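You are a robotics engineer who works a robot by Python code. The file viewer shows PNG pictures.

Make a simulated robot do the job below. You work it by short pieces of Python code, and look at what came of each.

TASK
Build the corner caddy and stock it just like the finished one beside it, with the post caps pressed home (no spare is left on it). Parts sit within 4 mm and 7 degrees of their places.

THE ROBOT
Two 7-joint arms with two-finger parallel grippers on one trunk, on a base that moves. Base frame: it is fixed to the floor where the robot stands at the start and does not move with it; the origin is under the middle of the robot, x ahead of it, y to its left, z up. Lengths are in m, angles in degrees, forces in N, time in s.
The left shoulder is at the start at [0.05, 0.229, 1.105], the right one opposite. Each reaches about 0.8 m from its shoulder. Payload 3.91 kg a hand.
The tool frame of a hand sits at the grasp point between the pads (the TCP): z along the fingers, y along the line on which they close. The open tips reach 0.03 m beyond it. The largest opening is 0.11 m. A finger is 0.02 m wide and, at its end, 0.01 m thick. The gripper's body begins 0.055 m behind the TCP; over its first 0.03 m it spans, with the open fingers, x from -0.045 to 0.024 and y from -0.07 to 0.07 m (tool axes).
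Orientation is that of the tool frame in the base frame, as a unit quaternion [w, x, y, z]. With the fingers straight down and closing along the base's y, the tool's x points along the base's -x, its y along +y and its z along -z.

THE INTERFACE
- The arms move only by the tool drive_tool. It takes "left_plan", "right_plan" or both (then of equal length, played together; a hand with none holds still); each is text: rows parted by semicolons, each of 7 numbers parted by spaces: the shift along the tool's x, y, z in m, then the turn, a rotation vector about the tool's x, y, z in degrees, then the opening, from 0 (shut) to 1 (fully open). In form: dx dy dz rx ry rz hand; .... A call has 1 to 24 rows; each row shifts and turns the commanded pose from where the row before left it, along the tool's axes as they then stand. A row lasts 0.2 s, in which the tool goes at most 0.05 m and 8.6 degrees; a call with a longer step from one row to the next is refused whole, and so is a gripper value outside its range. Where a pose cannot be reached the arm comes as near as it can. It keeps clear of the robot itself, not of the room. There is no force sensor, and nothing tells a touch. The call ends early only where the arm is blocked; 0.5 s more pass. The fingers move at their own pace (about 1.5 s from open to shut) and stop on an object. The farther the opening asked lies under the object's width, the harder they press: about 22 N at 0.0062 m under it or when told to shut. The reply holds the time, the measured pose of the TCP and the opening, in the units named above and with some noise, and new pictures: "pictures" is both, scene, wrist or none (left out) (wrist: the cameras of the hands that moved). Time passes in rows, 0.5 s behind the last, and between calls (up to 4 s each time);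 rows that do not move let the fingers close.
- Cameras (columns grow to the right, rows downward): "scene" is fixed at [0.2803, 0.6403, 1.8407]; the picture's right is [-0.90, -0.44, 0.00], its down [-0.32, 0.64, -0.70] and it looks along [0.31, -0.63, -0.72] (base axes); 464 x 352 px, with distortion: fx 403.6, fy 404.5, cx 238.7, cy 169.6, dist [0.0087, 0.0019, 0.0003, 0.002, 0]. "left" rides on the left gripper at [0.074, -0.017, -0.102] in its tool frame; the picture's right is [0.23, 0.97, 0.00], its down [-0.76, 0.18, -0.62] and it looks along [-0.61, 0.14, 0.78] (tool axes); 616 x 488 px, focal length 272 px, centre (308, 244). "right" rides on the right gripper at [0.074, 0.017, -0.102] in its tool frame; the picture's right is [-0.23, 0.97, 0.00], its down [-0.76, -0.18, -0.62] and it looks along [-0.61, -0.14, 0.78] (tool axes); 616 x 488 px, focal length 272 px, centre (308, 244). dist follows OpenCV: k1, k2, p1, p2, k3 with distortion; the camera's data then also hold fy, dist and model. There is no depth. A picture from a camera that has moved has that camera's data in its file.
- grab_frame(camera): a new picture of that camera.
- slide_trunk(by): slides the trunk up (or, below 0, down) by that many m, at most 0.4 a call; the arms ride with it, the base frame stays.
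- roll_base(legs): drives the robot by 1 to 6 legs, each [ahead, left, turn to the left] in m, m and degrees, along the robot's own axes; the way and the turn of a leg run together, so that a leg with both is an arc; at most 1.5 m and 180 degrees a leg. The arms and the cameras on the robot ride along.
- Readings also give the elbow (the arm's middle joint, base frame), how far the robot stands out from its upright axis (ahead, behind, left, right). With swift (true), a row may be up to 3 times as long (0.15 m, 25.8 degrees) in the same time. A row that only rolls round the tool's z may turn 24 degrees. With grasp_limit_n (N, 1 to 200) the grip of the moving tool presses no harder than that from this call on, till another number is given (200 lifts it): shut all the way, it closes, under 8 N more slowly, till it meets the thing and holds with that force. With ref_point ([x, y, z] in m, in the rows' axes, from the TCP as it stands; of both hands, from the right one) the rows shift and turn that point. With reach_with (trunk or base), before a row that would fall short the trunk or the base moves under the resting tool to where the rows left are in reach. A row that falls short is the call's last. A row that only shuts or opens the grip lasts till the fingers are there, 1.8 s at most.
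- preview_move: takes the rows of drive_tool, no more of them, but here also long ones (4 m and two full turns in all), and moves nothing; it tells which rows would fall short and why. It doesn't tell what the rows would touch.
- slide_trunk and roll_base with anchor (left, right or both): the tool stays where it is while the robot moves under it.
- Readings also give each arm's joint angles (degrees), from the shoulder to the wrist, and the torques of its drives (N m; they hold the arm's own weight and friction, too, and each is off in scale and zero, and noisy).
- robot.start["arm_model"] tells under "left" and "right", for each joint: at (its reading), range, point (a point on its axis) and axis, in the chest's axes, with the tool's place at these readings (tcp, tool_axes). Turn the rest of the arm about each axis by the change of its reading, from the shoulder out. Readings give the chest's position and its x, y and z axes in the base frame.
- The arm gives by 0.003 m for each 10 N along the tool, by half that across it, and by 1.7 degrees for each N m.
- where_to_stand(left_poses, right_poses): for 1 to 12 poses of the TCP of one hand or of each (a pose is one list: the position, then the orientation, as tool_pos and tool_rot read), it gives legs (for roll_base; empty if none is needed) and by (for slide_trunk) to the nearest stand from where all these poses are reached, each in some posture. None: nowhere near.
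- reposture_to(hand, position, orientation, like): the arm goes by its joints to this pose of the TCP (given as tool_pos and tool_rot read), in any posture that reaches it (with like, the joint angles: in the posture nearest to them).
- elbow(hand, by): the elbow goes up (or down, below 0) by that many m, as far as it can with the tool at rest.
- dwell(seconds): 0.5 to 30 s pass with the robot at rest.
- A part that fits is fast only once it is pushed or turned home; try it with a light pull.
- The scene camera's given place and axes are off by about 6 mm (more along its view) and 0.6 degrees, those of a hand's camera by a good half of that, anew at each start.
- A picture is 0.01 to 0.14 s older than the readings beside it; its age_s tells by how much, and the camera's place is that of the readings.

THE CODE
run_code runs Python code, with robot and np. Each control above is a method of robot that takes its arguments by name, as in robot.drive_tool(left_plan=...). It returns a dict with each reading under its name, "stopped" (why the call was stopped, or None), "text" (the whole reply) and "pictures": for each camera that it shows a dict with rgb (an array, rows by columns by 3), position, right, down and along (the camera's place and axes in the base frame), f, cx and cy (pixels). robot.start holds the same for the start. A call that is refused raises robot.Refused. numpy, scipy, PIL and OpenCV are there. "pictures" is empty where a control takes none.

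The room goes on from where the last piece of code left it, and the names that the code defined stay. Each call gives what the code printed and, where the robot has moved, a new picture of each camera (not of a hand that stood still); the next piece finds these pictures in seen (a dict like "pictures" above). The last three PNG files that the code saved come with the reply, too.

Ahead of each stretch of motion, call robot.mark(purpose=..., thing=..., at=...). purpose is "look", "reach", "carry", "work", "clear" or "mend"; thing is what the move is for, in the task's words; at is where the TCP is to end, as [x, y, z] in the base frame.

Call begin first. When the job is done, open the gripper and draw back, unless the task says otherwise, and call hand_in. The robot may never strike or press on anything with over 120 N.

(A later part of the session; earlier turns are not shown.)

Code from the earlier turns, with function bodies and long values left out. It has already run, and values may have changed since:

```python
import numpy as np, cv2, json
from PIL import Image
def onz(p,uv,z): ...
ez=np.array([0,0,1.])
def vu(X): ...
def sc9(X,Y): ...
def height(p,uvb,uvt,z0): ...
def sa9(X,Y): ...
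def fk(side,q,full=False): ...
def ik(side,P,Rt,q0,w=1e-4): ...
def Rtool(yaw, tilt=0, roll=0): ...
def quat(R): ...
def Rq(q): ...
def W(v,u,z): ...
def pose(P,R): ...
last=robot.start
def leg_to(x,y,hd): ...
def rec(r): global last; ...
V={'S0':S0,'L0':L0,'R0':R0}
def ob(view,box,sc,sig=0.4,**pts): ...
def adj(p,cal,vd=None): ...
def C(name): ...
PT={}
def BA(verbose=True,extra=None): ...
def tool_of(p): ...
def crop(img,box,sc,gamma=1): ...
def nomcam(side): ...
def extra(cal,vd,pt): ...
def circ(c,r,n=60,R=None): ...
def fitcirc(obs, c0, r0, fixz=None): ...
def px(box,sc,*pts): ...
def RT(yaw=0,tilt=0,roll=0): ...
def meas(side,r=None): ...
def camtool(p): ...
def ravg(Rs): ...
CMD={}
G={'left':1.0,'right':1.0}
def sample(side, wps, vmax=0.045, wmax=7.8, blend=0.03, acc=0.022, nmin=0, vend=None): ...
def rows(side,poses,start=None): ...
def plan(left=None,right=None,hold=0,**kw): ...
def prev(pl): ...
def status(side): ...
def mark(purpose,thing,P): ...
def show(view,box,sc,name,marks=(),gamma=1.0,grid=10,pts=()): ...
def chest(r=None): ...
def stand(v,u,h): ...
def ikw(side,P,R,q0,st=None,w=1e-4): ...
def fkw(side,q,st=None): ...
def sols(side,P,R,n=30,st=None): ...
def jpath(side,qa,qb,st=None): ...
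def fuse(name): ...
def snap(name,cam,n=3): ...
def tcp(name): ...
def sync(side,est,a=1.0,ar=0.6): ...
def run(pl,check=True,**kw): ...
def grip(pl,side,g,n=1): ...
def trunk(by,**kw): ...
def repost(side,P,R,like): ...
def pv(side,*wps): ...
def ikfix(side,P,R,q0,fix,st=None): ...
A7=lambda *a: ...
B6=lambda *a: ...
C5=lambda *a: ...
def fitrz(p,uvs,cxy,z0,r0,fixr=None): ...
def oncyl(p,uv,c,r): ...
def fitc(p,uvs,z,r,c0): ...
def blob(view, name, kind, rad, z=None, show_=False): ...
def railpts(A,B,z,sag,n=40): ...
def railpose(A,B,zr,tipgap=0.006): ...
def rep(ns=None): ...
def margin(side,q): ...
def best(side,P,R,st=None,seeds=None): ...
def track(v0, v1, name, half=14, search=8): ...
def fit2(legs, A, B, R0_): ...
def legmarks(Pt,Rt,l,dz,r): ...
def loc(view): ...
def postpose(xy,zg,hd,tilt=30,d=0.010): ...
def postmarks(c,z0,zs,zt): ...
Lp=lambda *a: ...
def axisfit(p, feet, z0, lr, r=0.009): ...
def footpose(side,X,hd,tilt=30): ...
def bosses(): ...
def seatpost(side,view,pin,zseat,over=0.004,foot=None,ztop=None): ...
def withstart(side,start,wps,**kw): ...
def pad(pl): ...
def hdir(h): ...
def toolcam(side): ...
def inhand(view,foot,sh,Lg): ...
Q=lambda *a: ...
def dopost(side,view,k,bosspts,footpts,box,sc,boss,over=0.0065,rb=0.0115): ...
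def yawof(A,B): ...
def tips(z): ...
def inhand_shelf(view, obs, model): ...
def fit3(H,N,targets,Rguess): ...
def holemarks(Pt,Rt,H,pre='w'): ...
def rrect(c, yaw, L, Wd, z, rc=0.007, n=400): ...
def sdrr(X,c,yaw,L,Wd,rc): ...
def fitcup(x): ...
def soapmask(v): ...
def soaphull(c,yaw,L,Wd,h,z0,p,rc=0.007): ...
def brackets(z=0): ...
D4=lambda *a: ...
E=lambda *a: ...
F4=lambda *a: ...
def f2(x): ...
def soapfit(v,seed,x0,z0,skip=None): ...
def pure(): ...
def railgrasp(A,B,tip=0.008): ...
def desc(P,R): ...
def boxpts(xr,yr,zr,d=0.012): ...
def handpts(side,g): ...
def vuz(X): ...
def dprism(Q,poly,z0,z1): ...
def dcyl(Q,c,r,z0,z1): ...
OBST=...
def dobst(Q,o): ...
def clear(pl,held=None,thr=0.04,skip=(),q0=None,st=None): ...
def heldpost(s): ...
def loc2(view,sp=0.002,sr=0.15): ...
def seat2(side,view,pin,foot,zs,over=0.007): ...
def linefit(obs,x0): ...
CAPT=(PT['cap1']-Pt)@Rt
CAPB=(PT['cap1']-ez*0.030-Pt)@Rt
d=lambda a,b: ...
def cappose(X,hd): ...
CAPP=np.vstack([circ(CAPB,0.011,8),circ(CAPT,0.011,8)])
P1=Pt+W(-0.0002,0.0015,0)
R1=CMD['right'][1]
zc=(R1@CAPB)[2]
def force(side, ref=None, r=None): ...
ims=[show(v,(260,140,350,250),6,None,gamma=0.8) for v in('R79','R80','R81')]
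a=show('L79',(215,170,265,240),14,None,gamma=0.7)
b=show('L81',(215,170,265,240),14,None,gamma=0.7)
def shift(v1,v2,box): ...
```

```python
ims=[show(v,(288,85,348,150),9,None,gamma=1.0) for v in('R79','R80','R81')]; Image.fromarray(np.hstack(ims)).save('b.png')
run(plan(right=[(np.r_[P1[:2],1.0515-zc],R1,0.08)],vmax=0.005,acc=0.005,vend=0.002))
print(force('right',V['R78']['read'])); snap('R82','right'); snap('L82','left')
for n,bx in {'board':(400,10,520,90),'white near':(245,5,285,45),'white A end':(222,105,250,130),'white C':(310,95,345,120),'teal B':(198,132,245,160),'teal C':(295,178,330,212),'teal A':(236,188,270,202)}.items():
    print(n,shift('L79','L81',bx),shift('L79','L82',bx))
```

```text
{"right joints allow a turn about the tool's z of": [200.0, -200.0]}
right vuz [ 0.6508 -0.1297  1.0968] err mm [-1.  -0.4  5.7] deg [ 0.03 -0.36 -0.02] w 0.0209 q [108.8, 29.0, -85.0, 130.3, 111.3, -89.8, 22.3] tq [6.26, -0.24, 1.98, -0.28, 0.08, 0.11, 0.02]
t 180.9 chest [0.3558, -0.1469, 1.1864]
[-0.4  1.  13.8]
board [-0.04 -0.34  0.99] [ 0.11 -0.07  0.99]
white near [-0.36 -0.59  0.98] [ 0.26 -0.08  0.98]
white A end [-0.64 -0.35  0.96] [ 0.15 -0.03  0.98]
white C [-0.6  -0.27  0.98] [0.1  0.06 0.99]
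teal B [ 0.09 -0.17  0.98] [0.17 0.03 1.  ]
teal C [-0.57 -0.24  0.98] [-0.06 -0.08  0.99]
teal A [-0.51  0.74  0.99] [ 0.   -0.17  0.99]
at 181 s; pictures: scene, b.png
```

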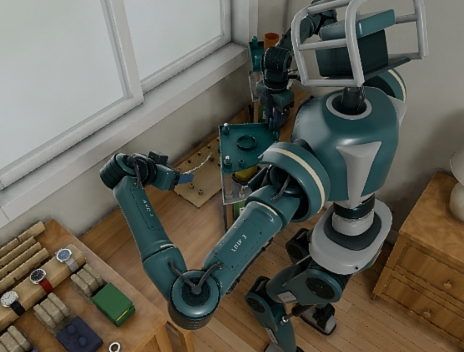

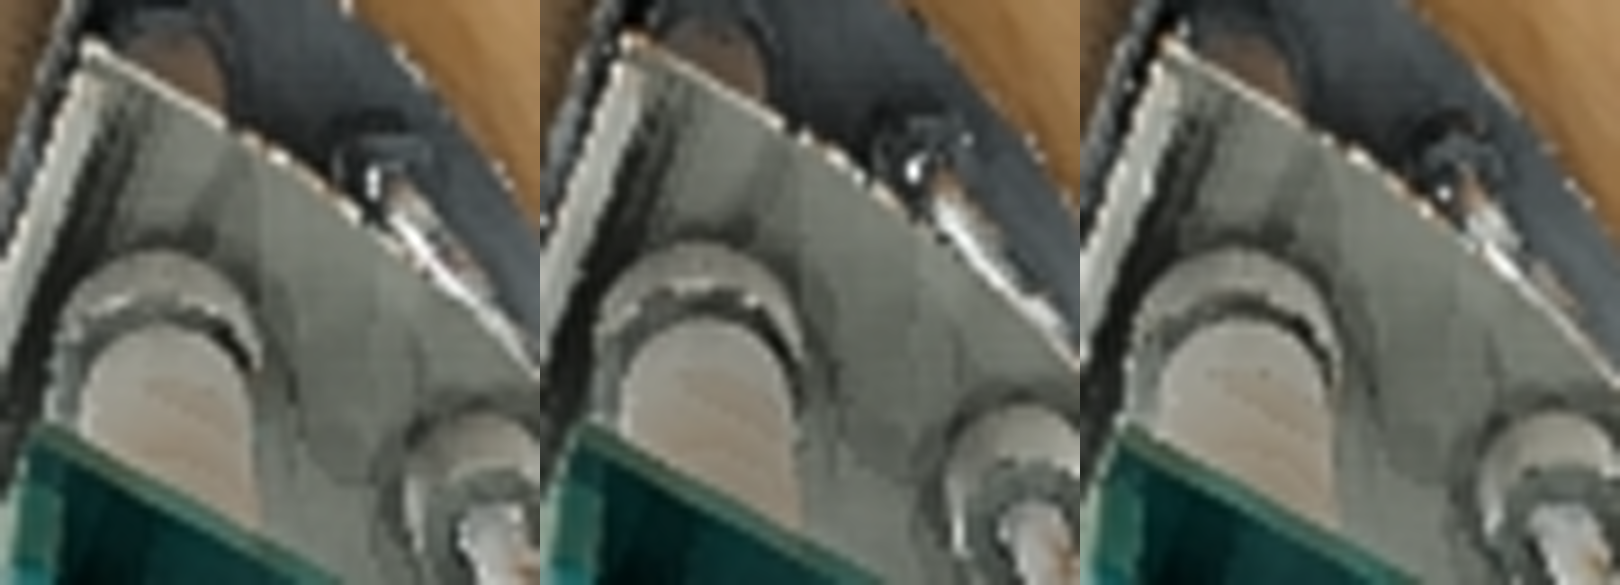

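```python
OBST['postA']=('c',vu(PT['mtA'])[:2],0.011,0.92,1.088)
P0=CMD['right'][0]+ez*0.0055
Rc2=RT(82,0); Pc2=np.r_[PT['cap2'][:2],0.7645]
wR=[(P0+ez*0.04,R1,0.33),(W(0.78,-0.19,1.13),Rc2,0.33),(Pc2+W(-0.02,0,0.2),Rc2,0.33),(Pc2+ez*0.07,Rc2,0.33),(Pc2+ez*0.026,Rc2,0.33)]
gv=G['right']; G['right']=0.33; b=withstart('right',(P0,R1),wR,vend=0.008,blend=0.05); G['right']=gv
clear({'right':b+[(Pc2,Rc2,0.33)]},thr=0.05)
mark('clear','post cap',wR[0][0])
run({'right':[(P0,R1,0.08),(P0,R1,0.33)]})
mark('reach','post cap',Pc2)
run({'right':b})
snap('R83','right'); snap('L83','left')
show('R83',(0,0,616,488),2,'b.png',marks=[circ(PT[k],0.0058,20) for k in('cap2','cap3')]+[circ(PT['cap2']-ez*0.030,0.0107,24)],pts=['r1R','r2R','r3R','r1L','r2L'])
show('L83',(180,100,380,260),6,'c.png',gamma=0.8)
```

```text
right n 16 end q [  71.   21. -104.   69.   80.  -65.  -29.] min margin 15 elbow [ 0.709 -0.386  1.085]
   ('right', 'fing', 'postA') (0.006, 0)
   ('right', 'fing', 'cap2') (0.007, 15)
   ('right', 'fing', 'r1R') (0.014, 15)
   ('right', 'fing', 'r2R') (0.02, 15)
   ('right', 'fing', 'cap3') (0.022, 15)
   ('right', 'fing', 'caddy') (0.023, 0)
   ('right', 'fing', 'r3R') (0.024, 13)
   ('right', 'body', 'r3R') (0.047, 15)
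{"right joints allow a turn about the tool's z of": [200.0, -200.0]}
right vuz [ 0.6511 -0.1296  1.097 ] err mm [-0.7 -0.2  0.4] deg [-0.06  0.05 -0.12] w 0.0367 q [108.8, 28.8, -84.9, 130.0, 111.8, -90.1, 22.3] tq [9.91, -0.28, 5.65, -1.7, 0.06, 0.08, 0.06]
t 181.6 chest [0.3563, -0.1471, 1.1859]
{"right joints allow a turn about the tool's z of": [200.0, -140.0]}
right vuz [ 0.8863 -0.1821  0.788 ] err mm [-1.4  0.3 -2.5] deg [-0.16 -0.01  0.3 ] w 0.0367 q [73.1, 22.7, -102.4, 73.3, 79.6, -67.7, -27.6] tq [14.37, 0.61, 6.23, 0.95, 0.06, 0.12, 0.0]
t 185.1 chest [0.3557, -0.1471, 1.1853]
at 185 s; pictures: scene, right, b.png, c.png
```

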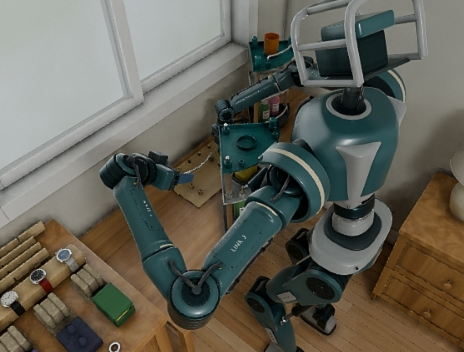

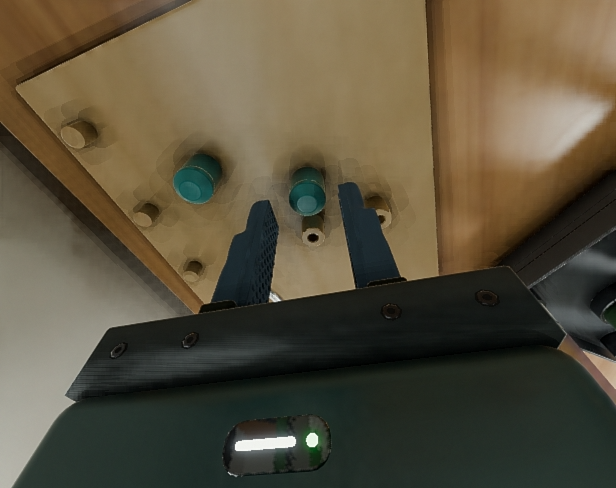

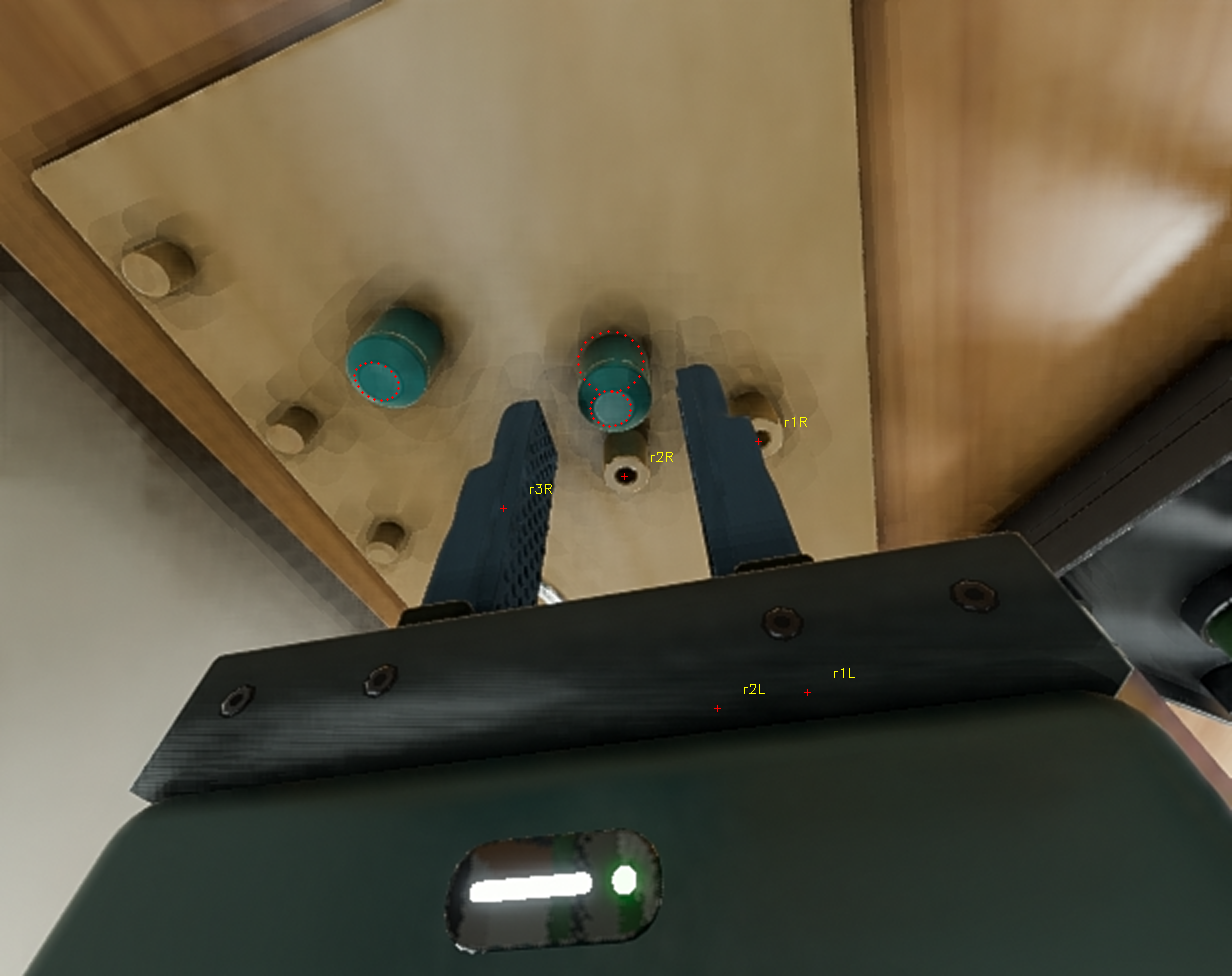

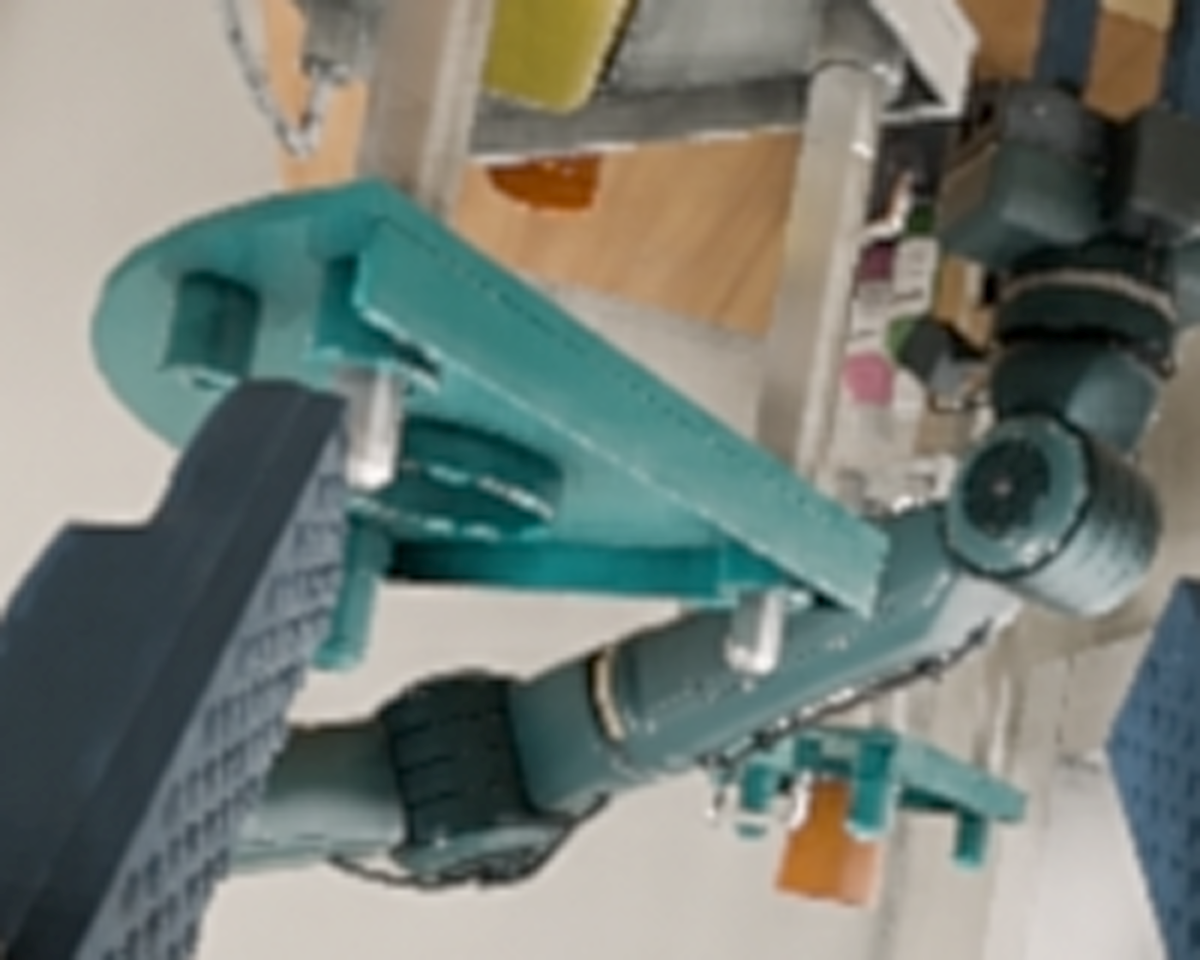

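```python
ob('R83',(0,0),2,0.4,cap2=(614,408),cap3=(379,381),r2R=(626,475))
er=loc('R83'); sync('right',er,1,0.6)
cc=onz(C('R83'),(307,204),0.7539); print(vu(cc))
Pc2=np.r_[cc[:2],0.7640]-Rc2@np.array([0.0005,-0.0003,0])
pl=plan(right=[(Pc2,Rc2,0.26)],vmax=0.012,acc=0.008,vend=0.003); grip(pl,'right',0.22); grip(pl,'right',0.08)
run(pl)
snap('R84','right')
Pt,Rt=tcp('R84')
show('R84',(260,150,350,260),9,'b.png',marks=[circ(Pt+Rt@CAPT,0.0058,20),circ(Pt+Rt@CAPB,0.0107,24)],gamma=0.8)
```

```text
R83 shift [ 0.7 -0.   0.2] res {'cap2': 0.6, 'cap3': 0.2, 'r2R': 0.6}
[ 0.8875 -0.1822  0.7539]
{"right joints allow a turn about the tool's z of": [200.0, -140.0]}
right vuz [ 0.8861 -0.1802  0.7652] err mm [-1.1  1.5  1.2] deg [-0.08  0.08 -0.28] w 0.0205 q [71.2, 20.7, -104.0, 69.4, 79.6, -65.1, -28.3] tq [15.19, 0.63, 5.89, 0.96, 0.06, 0.05, 0.03]
t 187.0 chest [0.3563, -0.1474, 1.1854]
at 187 s; pictures: scene, right, b.png
```

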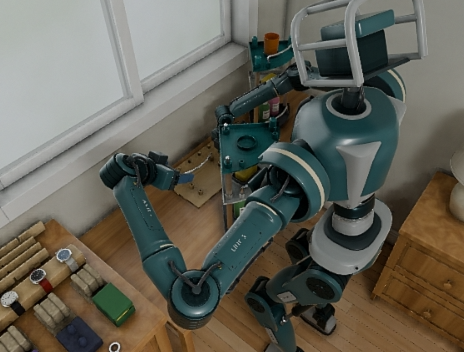

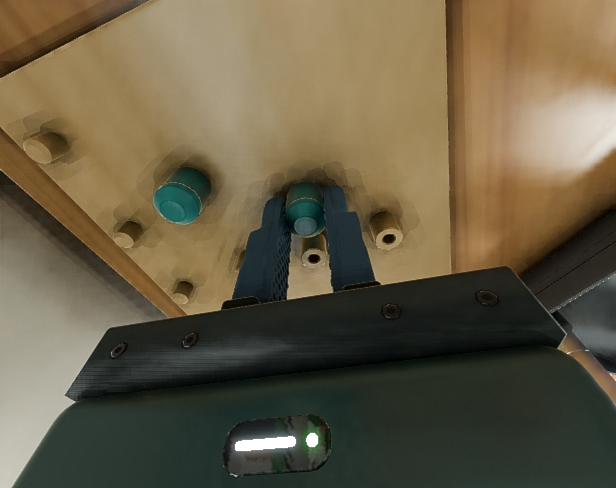

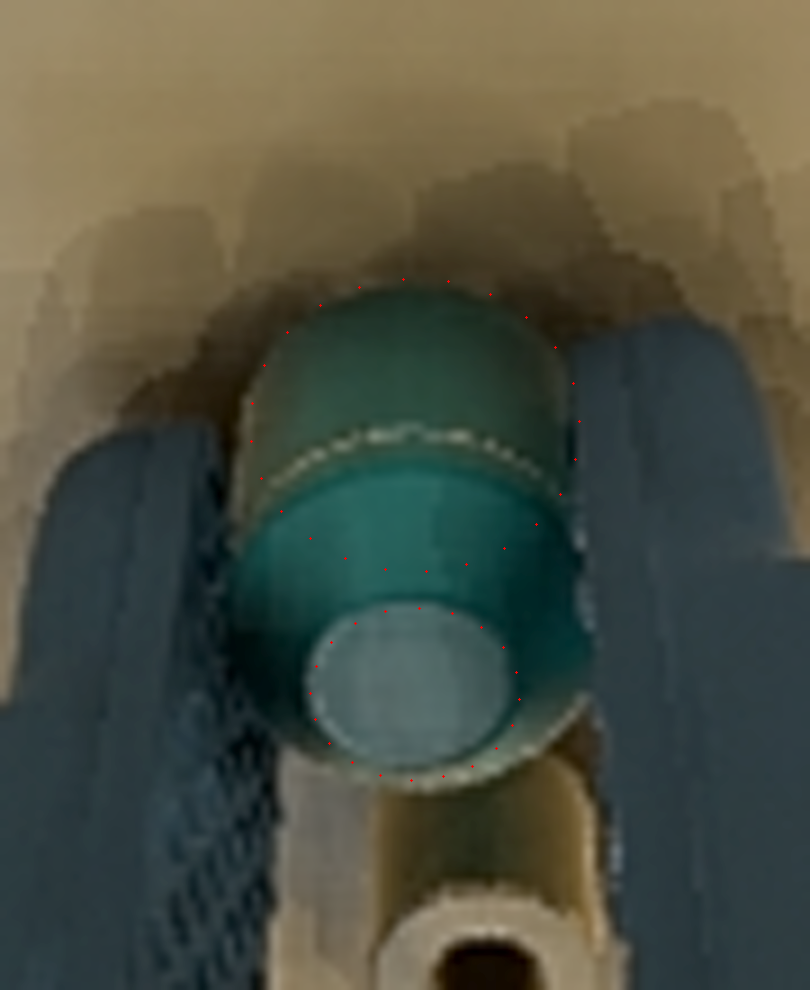

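```python
CAPB=np.array([0.0008,-0.0005,0.0400]); CAPT=CAPB-[0,0,0.030]
OBST.pop('cap2',None)
PH,RH=cappose(PT['mtB']+W(0.0005,0.0008,0.028),70)
P0=CMD['right'][0]
wR=[(P0+ez*0.06,Rc2,0.08),(W(0.865,-0.17,1.10),RT(78),0.08),(W(0.76,-0.04,1.16),RT(72),0.08),(PH+ez*0.022,RH,0.08),(PH,RH,0.08)]
pl=plan(right=wR,vend=0.006,blend=0.05)
clear({'right':pl['right'],'left':[(*CMD['left'],0.66)]*len(pl['right'])},held={'right':CAPP},thr=0.05)
mark('carry','post cap',PH)
run(pl)
snap('R85','right'); snap('L85','left')
Pt,Rt=tcp('R85')
mk=[circ(PT['mt'+k],0.0115,30) for k in 'ABC']+[(circ(Pt+Rt@CAPB,0.0107,30),(0,255,0)),(circ(PT['mtB']+ez*0.0195,0.0037,16),(255,255,0))]
show('R85',(260,140,350,250),10,'b.png',marks=mk,gamma=0.8)
show('L85',(205,135,275,235),10,'c.png',marks=mk,gamma=0.8)
```

```text
right n 18 end q [113. -10. -85.  91. 113. -91.  33.] min margin 13 elbow [ 0.707 -0.221  1.305]
left n 18 end q [105.  97. -90. 118. -40.  80. 118.] min margin 26 elbow [0.409 0.472 1.18 ]
arms (0.099, 17, 'fing', 'body')
   ('right', 'held', 'postB') (0.009, 17)
   ('right', 'held', 'r2R') (0.015, 0)
   ('right', 'fing', 'r2R') (0.016, 0)
   ('right', 'fing', 'postB') (0.018, 17)
   ('right', 'fing', 'r1R') (0.025, 0)
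   ('right', 'held', 'caddy') (0.027, 17)
   ('right', 'held', 'r1R') (0.033, 0)
   ('right', 'fing', 'r3R') (0.034, 0)
   ('right', 'held', 'postC') (0.035, 11)
   ('right', 'fing', 'cap3') (0.036, 0)
   ('right', 'fing', 'caddy') (0.036, 17)
   ('right', 'held', 'r3R') (0.042, 0)
   ('right', 'fing', 'postC') (0.043, 11)
   ('right', 'held', 'cap3') (0.044, 0)
{"right joints allow a turn about the tool's z of": [170.0, -210.0]}
right vuz [0.6583 0.078  1.1255] err mm [-1.5  2.4 -0.8] deg [0.25 0.07 0.14] w 0.0205 q [112.0, -10.2, -83.8, 91.2, 111.8, -91.4, 33.0] tq [10.12, 3.97, 6.61, -1.6, 0.07, 0.05, 0.03]
t 191.0 chest [0.3563, -0.1474, 1.1852]
at 191 s; pictures: scene, right, b.png, c.png
```

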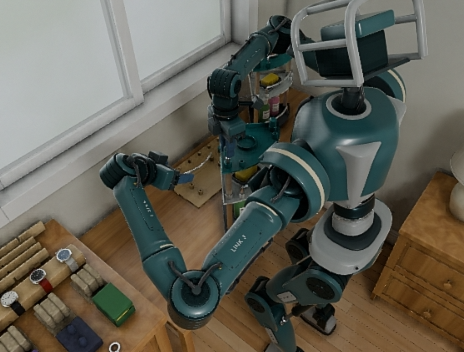

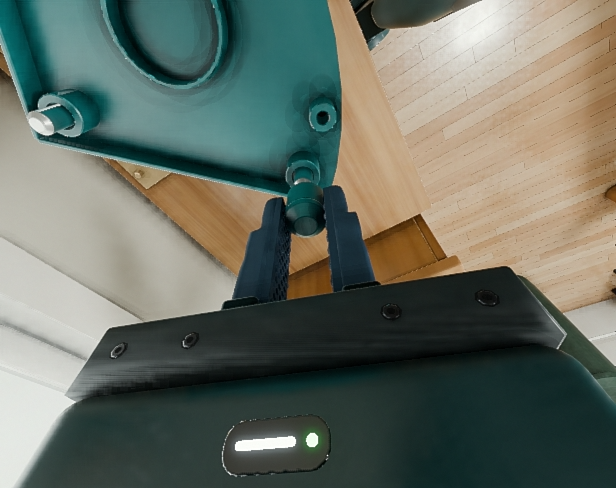

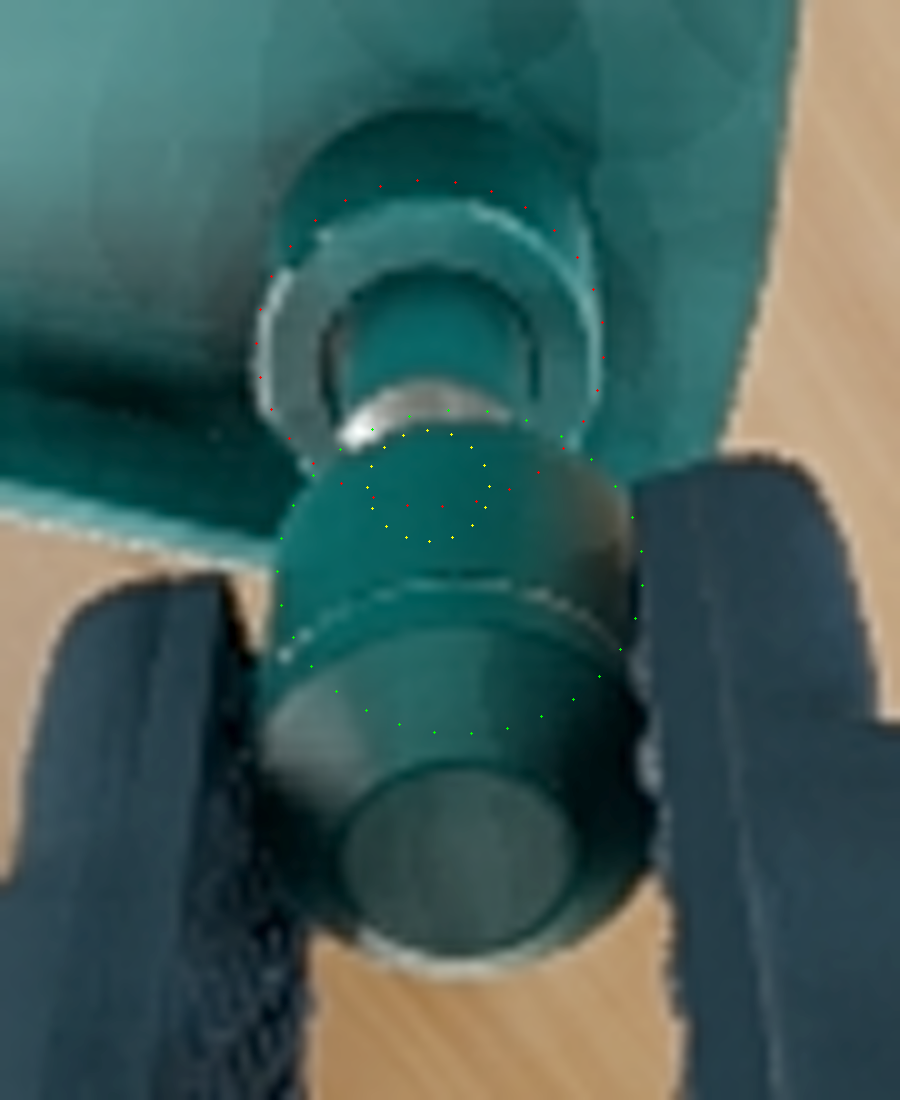

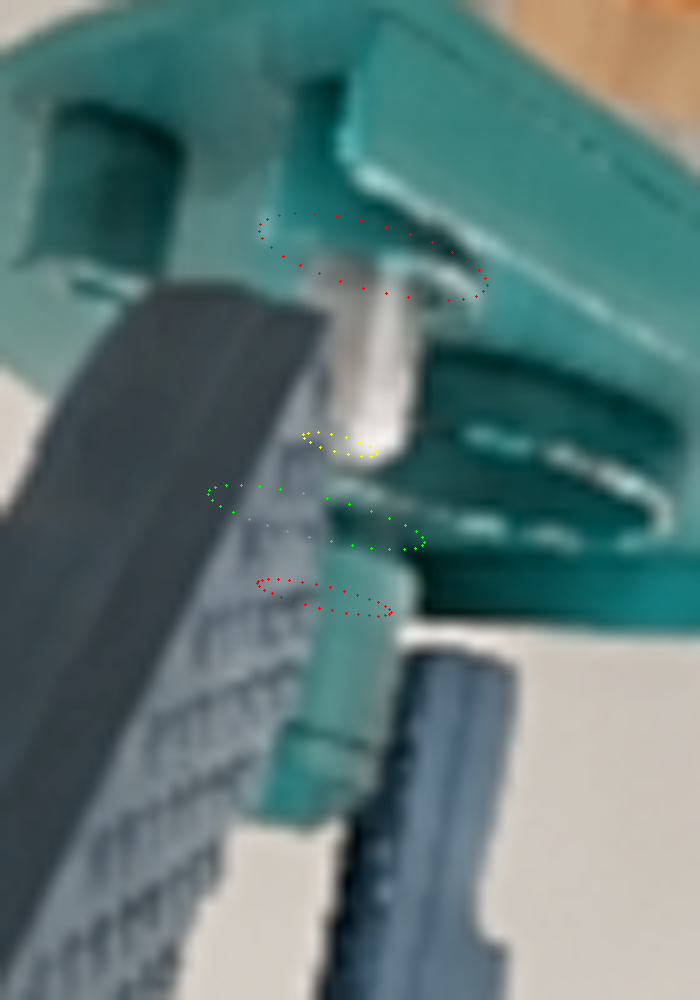

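```python
p=C('R85'); box=(260,140)
bp=[(255,360),(275,285),(335,225),(425,195),(520,222),(580,280),(602,355),(585,435),(280,440)]
sp=[(342,360),(365,302),(430,275),(495,300),(522,360)]
fp=[(275,560),(298,495),(365,440),(455,418),(545,432),(615,485)]
for zb in (1.0573,1.0585):
    c,e=fitc(p,px(box,10,*bp),zb,0.0115,PT['mtB']); s_,e2=fitc(p,px(box,10,*sp),zb-0.0005,0.006,PT['mtB'])
    ch,e4=fitc(p,px(box,10,(338,440),(370,398),(430,378),(490,395),(512,415)),zb+0.0175,0.006,PT['mtB'])
    ft,e3=fitc(p,px(box,10,*fp),(Pt+Rt@CAPB)[2],0.0107,c)
    print(zb,'boss-PT',vu(c-PT['mtB'])*1000,'stud',vu(s_-c)*1000,vu(ch-c)*1000,'cap',vu(ft-c)*1000,vu(Pt+Rt@CAPB-c)*1000,e,e2,e3)
```

```text
1.0573 boss-PT [ 0.8661  1.2086 -0.9659] stud [-0.1638  0.0062 -0.5   ] [-0.8955 -0.8821 17.5   ] cap [-1.3682  1.397  28.8549] [-1.5749  1.189  28.8549] 0.08899404113902389 0.020173340481041815 0.1647274082153734
1.0585 boss-PT [0.5924 0.8118 0.2341] stud [-0.1709 -0.0079 -0.5   ] [-0.9343 -0.9307 17.5   ] cap [-1.0944  1.7938 27.6549] [-1.3011  1.5858 27.6549] 0.07614984446722865 0.01370904790826418 0.16472740557977486
at 191 s; pictures: none, as the robot has not moved
```

```python
sync('right',(Pt,Rt),1.0,0.6)
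P1=Pt+W(0.0010,-0.0017,0); R1=CMD['right'][1]; zc=(R1@CAPB)[2]
mark('work','post cap',np.r_[P1[:2],1.0573-zc])
run(plan(right=[(np.r_[P1[:2],1.081-zc],R1,0.08),(np.r_[P1[:2],1.0475-zc],R1,0.08)],vmax=0.006,acc=0.005,blend=0.002,vend=0.002))
print(force('right',V['R85']['read']))
snap('R86','right'); snap('L86','left')
a=show('R85',(260,140,350,250),8,None,gamma=0.8); b=show('R86',(260,140,350,250),8,None,gamma=0.8); Image.fromarray(np.hstack([a,b])).save('b.png')
a=show('L85',(205,135,275,235),10,None,gamma=0.7); b=show('L86',(205,135,275,235),10,None,gamma=0.7); Image.fromarray(np.hstack([a,b])).save('c.png')
print(vu(tcp('R86')[0]+tcp('R86')[1]@CAPB))
```

```text
{"right joints allow a turn about the tool's z of": [170.0, -210.0]}
right vuz [0.6595 0.0754 1.0973] err mm [-0.1 -0.   9.8] deg [ 0.42 -0.07 -0.05] w 0.0205 q [109.9, -9.7, -87.3, 93.6, 109.5, -87.6, 33.7] tq [5.36, 0.65, 0.5, 0.8, 0.01, -0.04, 0.11]
t 192.7 chest [0.3561, -0.1465, 1.187]
[ 1.1 -0.5 20.8]
[0.6602 0.0748 1.0579]
at 193 s; pictures: scene, right, b.png, c.png
```

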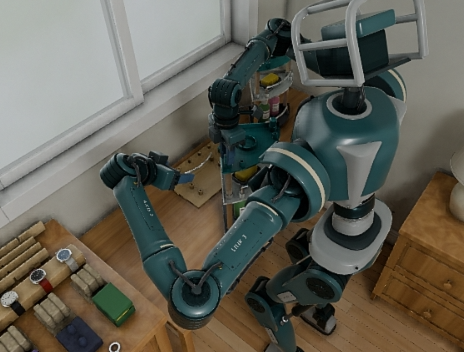

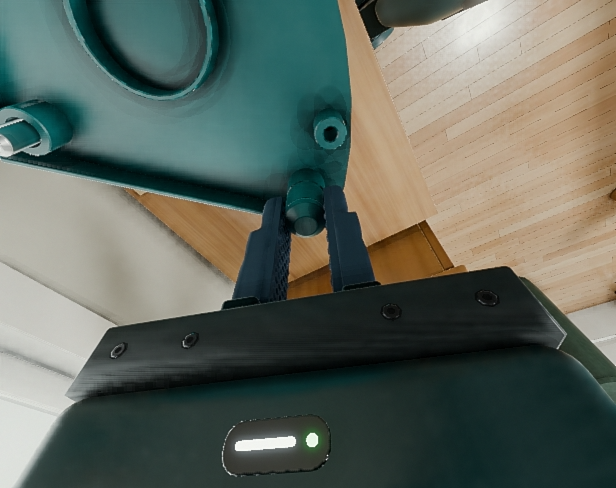

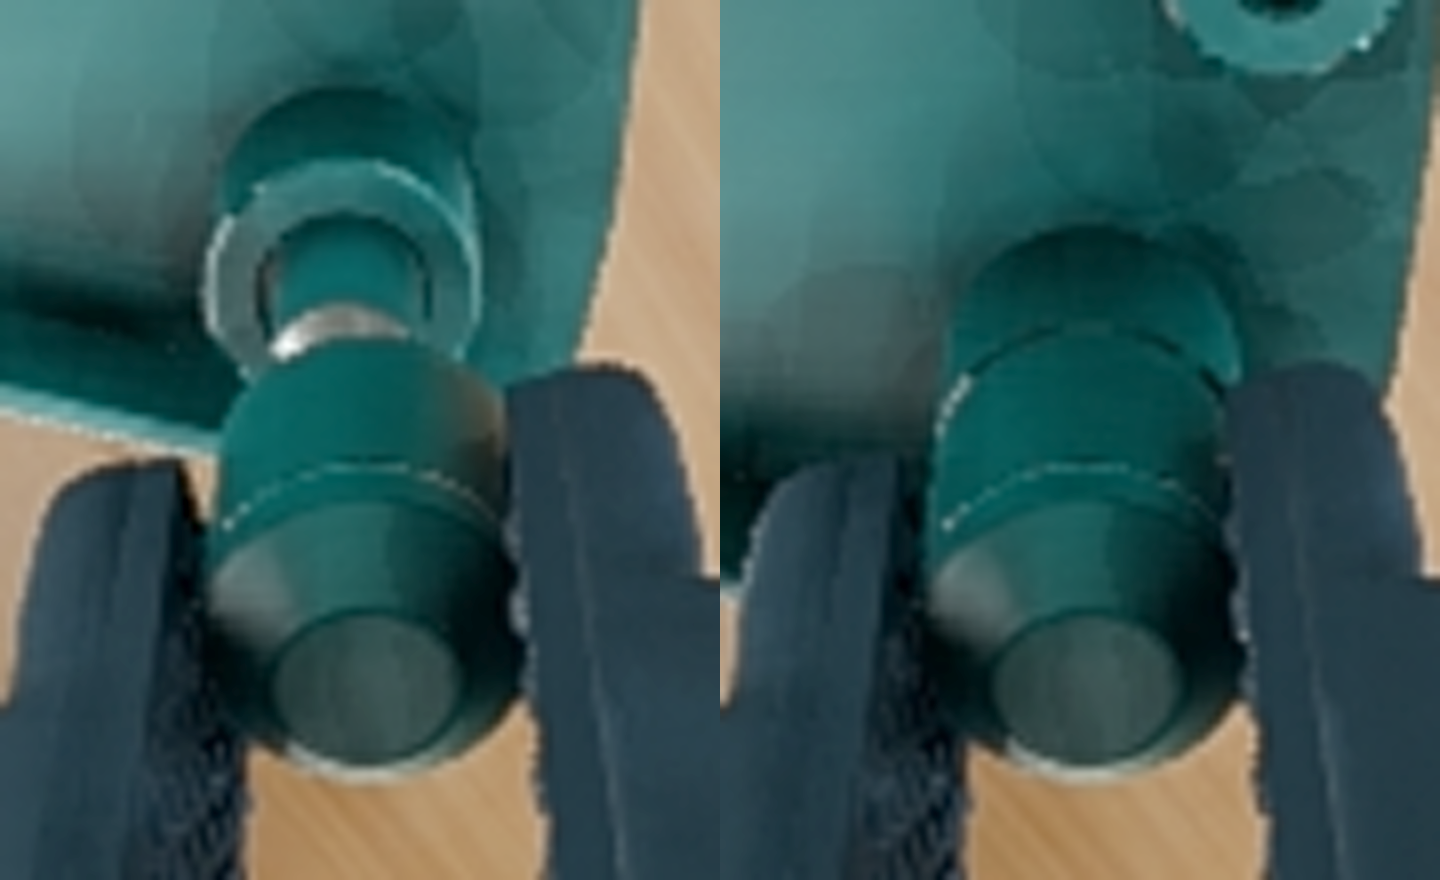

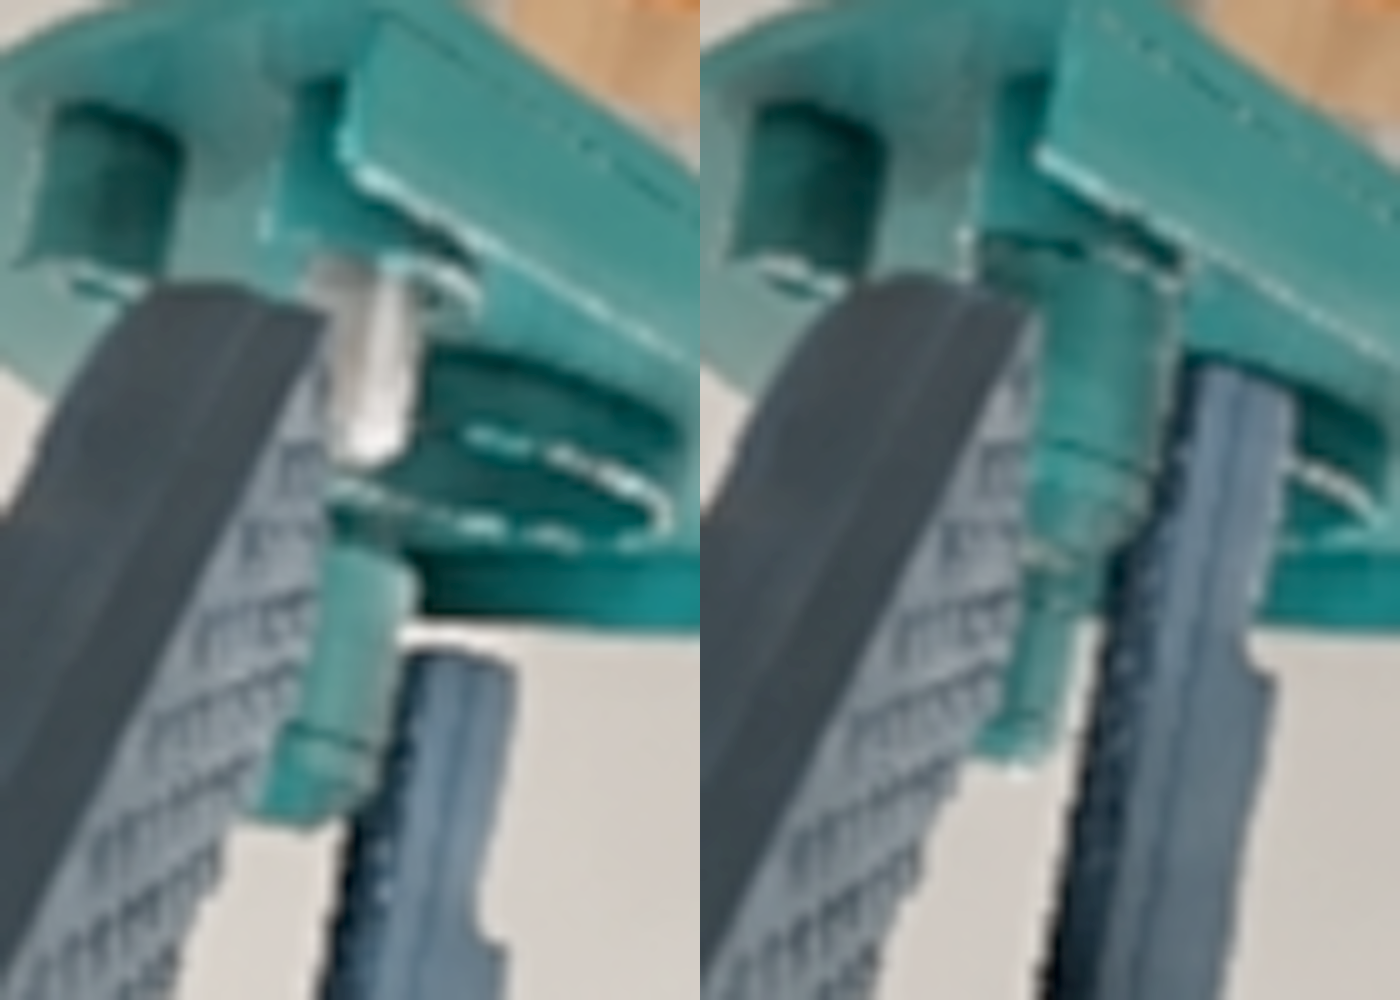

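```python
run({'right':[(np.r_[P1[:2],1.0458-zc],R1,0.08)]})
print(force('right',V['R85']['read'])); snap('R87','right'); snap('L87','left')
run(plan(right=[(np.r_[P1[:2],1.0592-zc],R1,0.08)],vmax=0.006,acc=0.006,vend=0.002))
print(force('right',V['R85']['read'])); snap('R88','right'); snap('L88','left')
ims=[show(v,(275,155,335,240),9,None,gamma=0.7) for v in('R86','R87','R88')]; Image.fromarray(np.hstack(ims)).save('b.png')
a=show('L87',(215,135,275,205),12,None,gamma=0.7); b=show('L88',(215,135,275,205),12,None,gamma=0.7); Image.fromarray(np.hstack([a,b])).save('c.png')
for n,bx in {'board':(400,10,520,90),'white near':(245,5,285,45),'teal B':(222,128,262,156),'cap':(238,164,252,186),'finger':(250,170,264,215)}.items():
    print(n,shift('L87','L88',bx))
```

```text
{"right joints allow a turn about the tool's z of": [170.0, -210.0]}
right vuz [0.6589 0.076  1.0956] err mm [-0.7  0.5  9.8] deg [ 0.35  0.02 -0.05] w 0.0208 q [109.8, -9.8, -87.3, 93.7, 109.4, -87.5, 33.8] tq [5.39, 1.02, -0.37, 0.99, 0.05, -0.07, 0.09]
t 193.4 chest [0.3561, -0.1465, 1.1867]
[ 0.5  0.9 22.1]
{"right joints allow a turn about the tool's z of": [170.0, -210.0]}
right vuz [0.6607 0.0748 1.0993] err mm [ 1.1 -0.7  0.1] deg [0.05 0.36 0.11] w 0.0205 q [110.0, -9.7, -86.9, 93.3, 109.9, -88.3, 33.4] tq [11.03, 2.98, 7.22, -1.91, 0.05, -0.07, 0.02]
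t 194.4 chest [0.3562, -0.1474, 1.1861]
[ 1.  -1.7 -1.7]
board [-0.19 -0.36  0.99]
white near [-0.15  0.35  0.96]
teal B [0.86 3.77 0.97]
cap [ 1.14 -1.08  0.83]
finger [0.21 1.68 0.88]
at 194 s; pictures: scene, b.png, c.png
```

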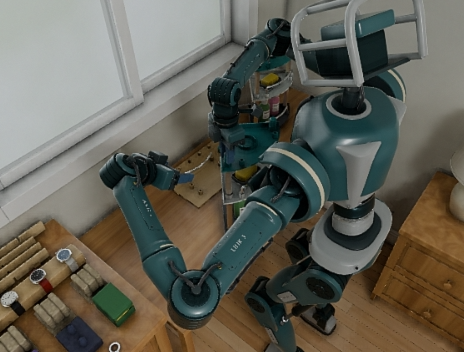

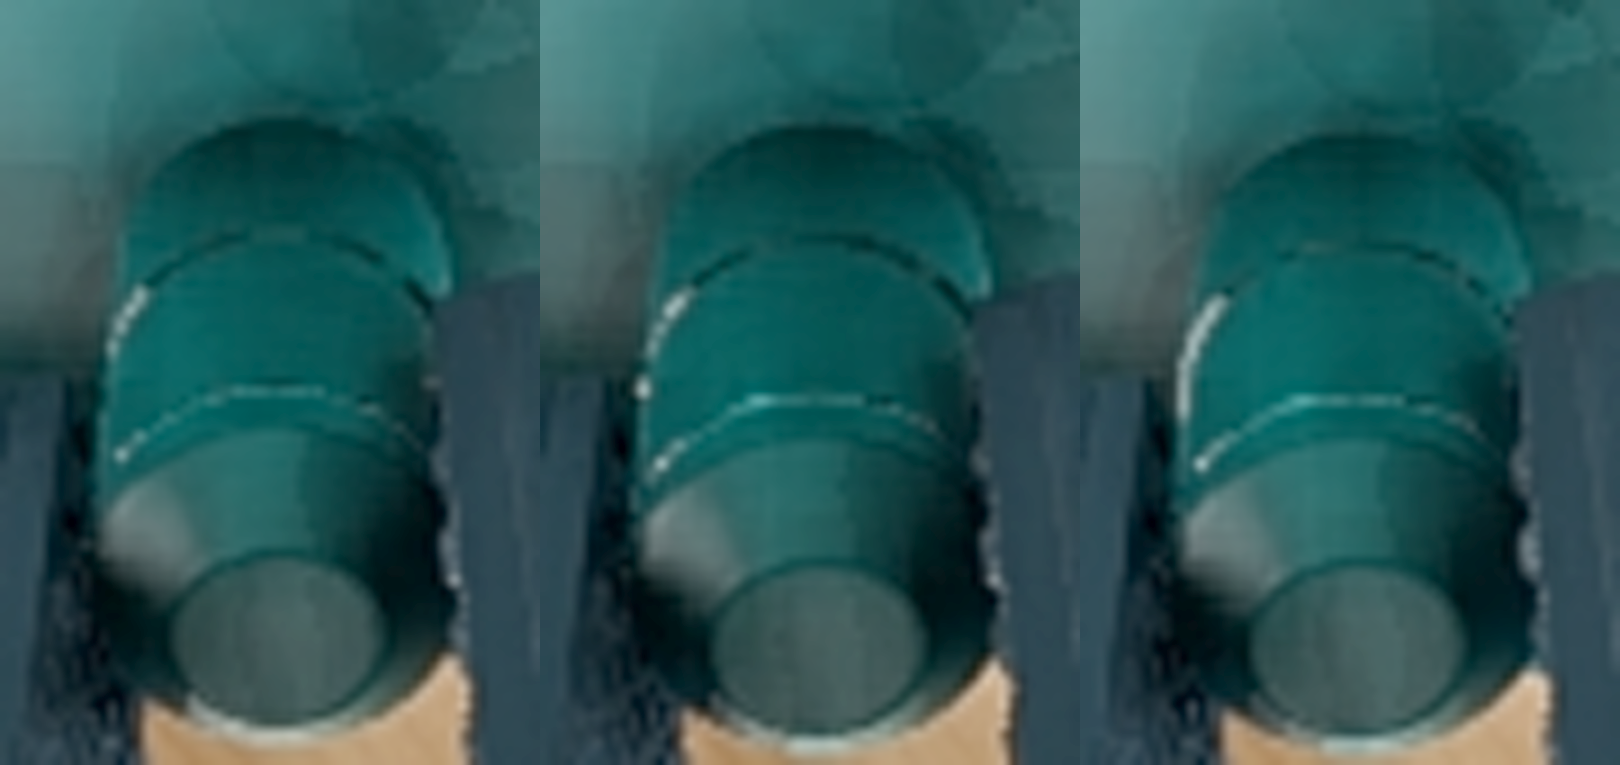

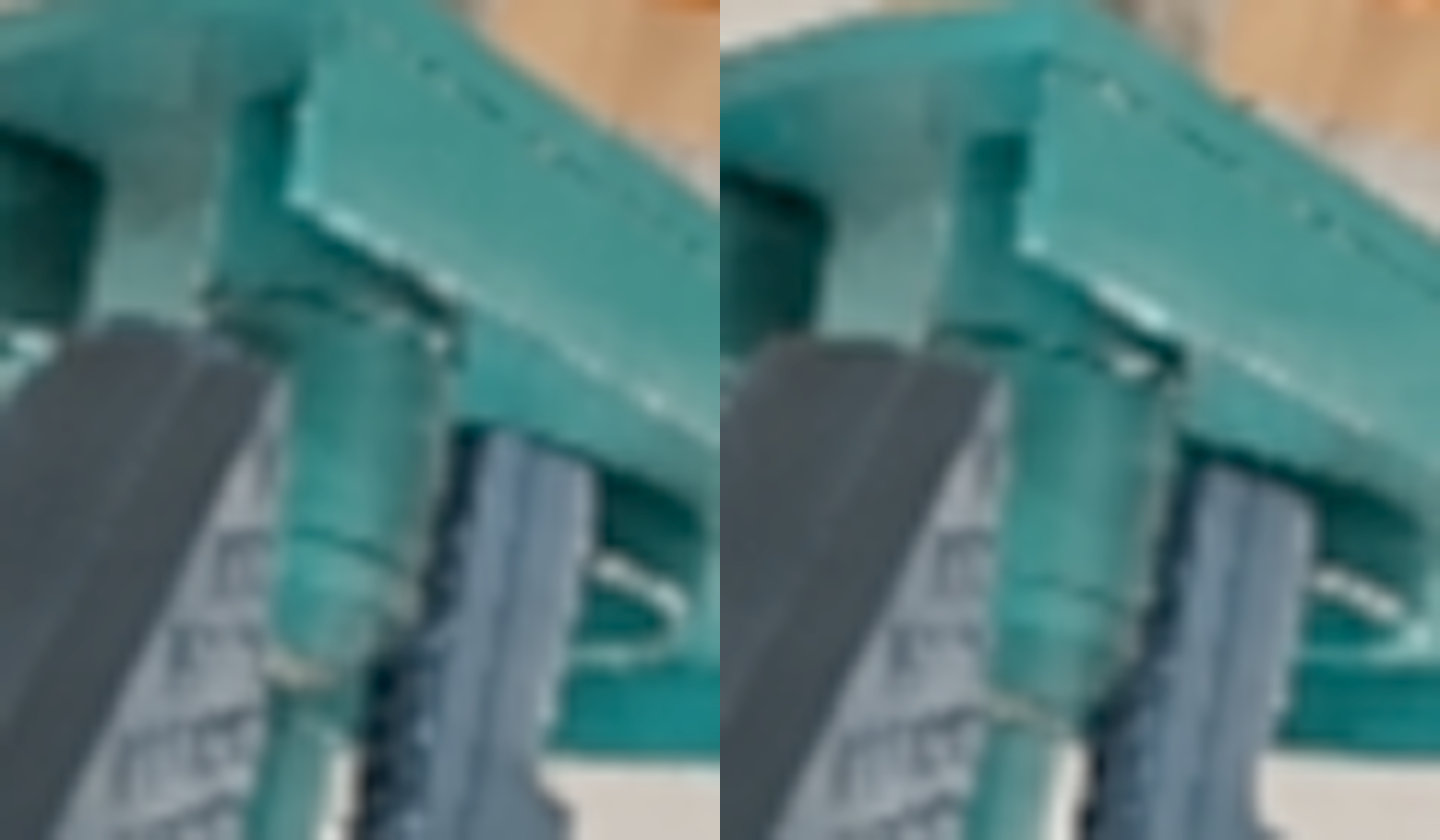

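```python
P0=np.r_[P1[:2],1.0535-zc]
run({'right':[(P0+ez*0.0025,R1,0.08),(P0,R1,0.08),(P0,R1,0.08)]})
print(force('right',V['R85']['read'])); snap('L89','left')
for n,bx in {'board':(400,10,520,90),'white near':(245,5,285,45),'teal B':(222,128,262,156)}.items():
    print(n,shift('L85','L89',bx),shift('L85','L87',bx))
OBST['postB']=('c',vu(PT['mtB'])[:2],0.011,0.92,1.088)
Rc3=RT(20,0); Pc3=np.r_[PT['cap3'][:2],0.7645]
wR=[(P0+ez*0.055,R1,0.33),(W(0.76,-0.04,1.155),RT(55),0.33),(W(0.88,-0.17,1.08),RT(35),0.33),(Pc3+W(-0.005,0,0.10),Rc3,0.33),(Pc3+ez*0.026,Rc3,0.33)]
gv=G['right']; G['right']=0.33; b=sample('right',wR,vend=0.008,blend=0.05); G['right']=gv
clear({'right':b+[(Pc3,Rc3,0.33)]},thr=0.05)
```

```text
{"right joints allow a turn about the tool's z of": [170.0, -210.0]}
right vuz [0.6612 0.0756 1.0965] err mm [1.6 0.1 3. ] deg [0.12 0.28 0.11] w 0.0205 q [109.7, -9.8, -87.2, 93.5, 109.4, -88.0, 33.5] tq [9.49, 2.11, 5.02, -1.21, 0.03, -0.06, 0.05]
t 195.1 chest [0.3559, -0.1475, 1.1864]
[ 0.9 -1.6  5.4]
board [ 0.2  -0.3   0.99] [0.19 0.06 0.99]
white near [0.64 0.17 0.97] [0.64 0.32 0.99]
teal B [1.25 0.02 0.96] [ 0.41 -0.15  0.98]
right n 19 end q [  72.   16. -105.   50.   89.  -64.   17.] min margin 13 elbow [ 0.718 -0.359  1.088]
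   ('right', 'fing', 'postB') (0.007, 0)
   ('right', 'fing', 'cap3') (0.007, 18)
   ('right', 'fing', 'caddy') (0.021, 0)
   ('right', 'fing', 'r3R') (0.022, 16)
   ('right', 'body', 'sill') (0.034, 17)
   ('right', 'fing', 'postC') (0.036, 6)
   ('right', 'fore', 'model') (0.036, 14)
   ('right', 'body', 'wall') (0.042, 17)
   ('right', 'fing', 'r2R') (0.042, 18)
   ('right', 'fore', 'sill') (0.043, 18)
   ('right', 'body', 'r3R') (0.047, 18)
at 195 s; pictures: scene, right
```

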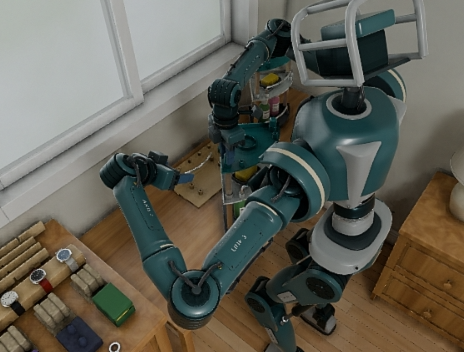

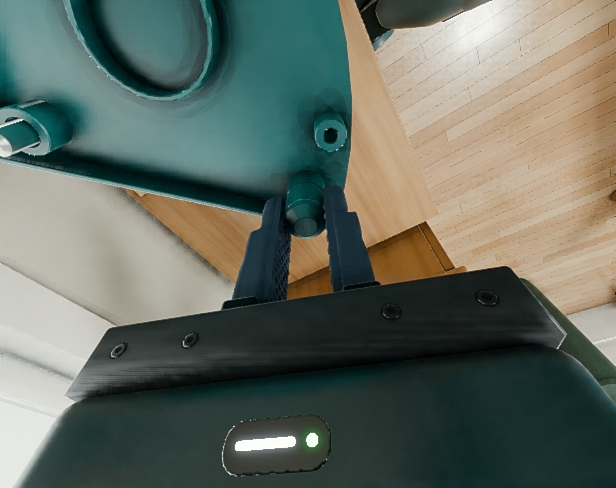

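```python
mark('clear','post cap',wR[0][0])
run({'right':[(P0,R1,0.33)]})
mark('reach','post cap',Pc3)
run(plan(right=wR,vend=0.008,blend=0.05))
snap('R90','right'); snap('L90','left')
show('R90',(0,0,616,488),2,'b.png',marks=[circ(PT['cap3'],0.0058,20),circ(PT['cap3']-ez*0.030,0.0107,24)],pts=['r1R','r2R','r3R','r1L','r2L'])
for n,bx in {'board':(400,10,520,50),'white near':(245,5,285,45),'teal B':(222,128,262,156),'teal C':(295,178,330,205)}.items():
    print(n,shift('L85','L90',bx))
```

```text
{"right joints allow a turn about the tool's z of": [170.0, -210.0]}
right vuz [0.6604 0.0749 1.0938] err mm [ 0.8 -0.6  0.3] deg [0.21 0.35 0.11] w 0.0367 q [109.4, -9.8, -87.5, 93.7, 109.2, -87.7, 33.7] tq [10.96, 3.42, 6.81, -1.28, 0.08, 0.05, 0.05]
t 195.9 chest [0.3562, -0.1474, 1.1862]
{"right joints allow a turn about the tool's z of": [150.0, -190.0]}
right vuz [ 0.946  -0.2164  0.7901] err mm [ 0.9 -2.9 -0.4] deg [-0.14  0.08  0.07] w 0.0367 q [75.0, 18.1, -104.5, 54.6, 88.9, -66.3, 18.8] tq [16.41, 0.39, 5.16, 0.6, 0.0, 0.11, 0.09]
t 199.9 chest [0.3563, -0.1469, 1.1845]
board [ 0.13 -0.23  0.98]
white near [0.26 0.39 0.98]
teal B [0.89 0.14 0.95]
teal C [-0.7  -0.69  0.81]
at 200 s; pictures: scene, right, b.png
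```

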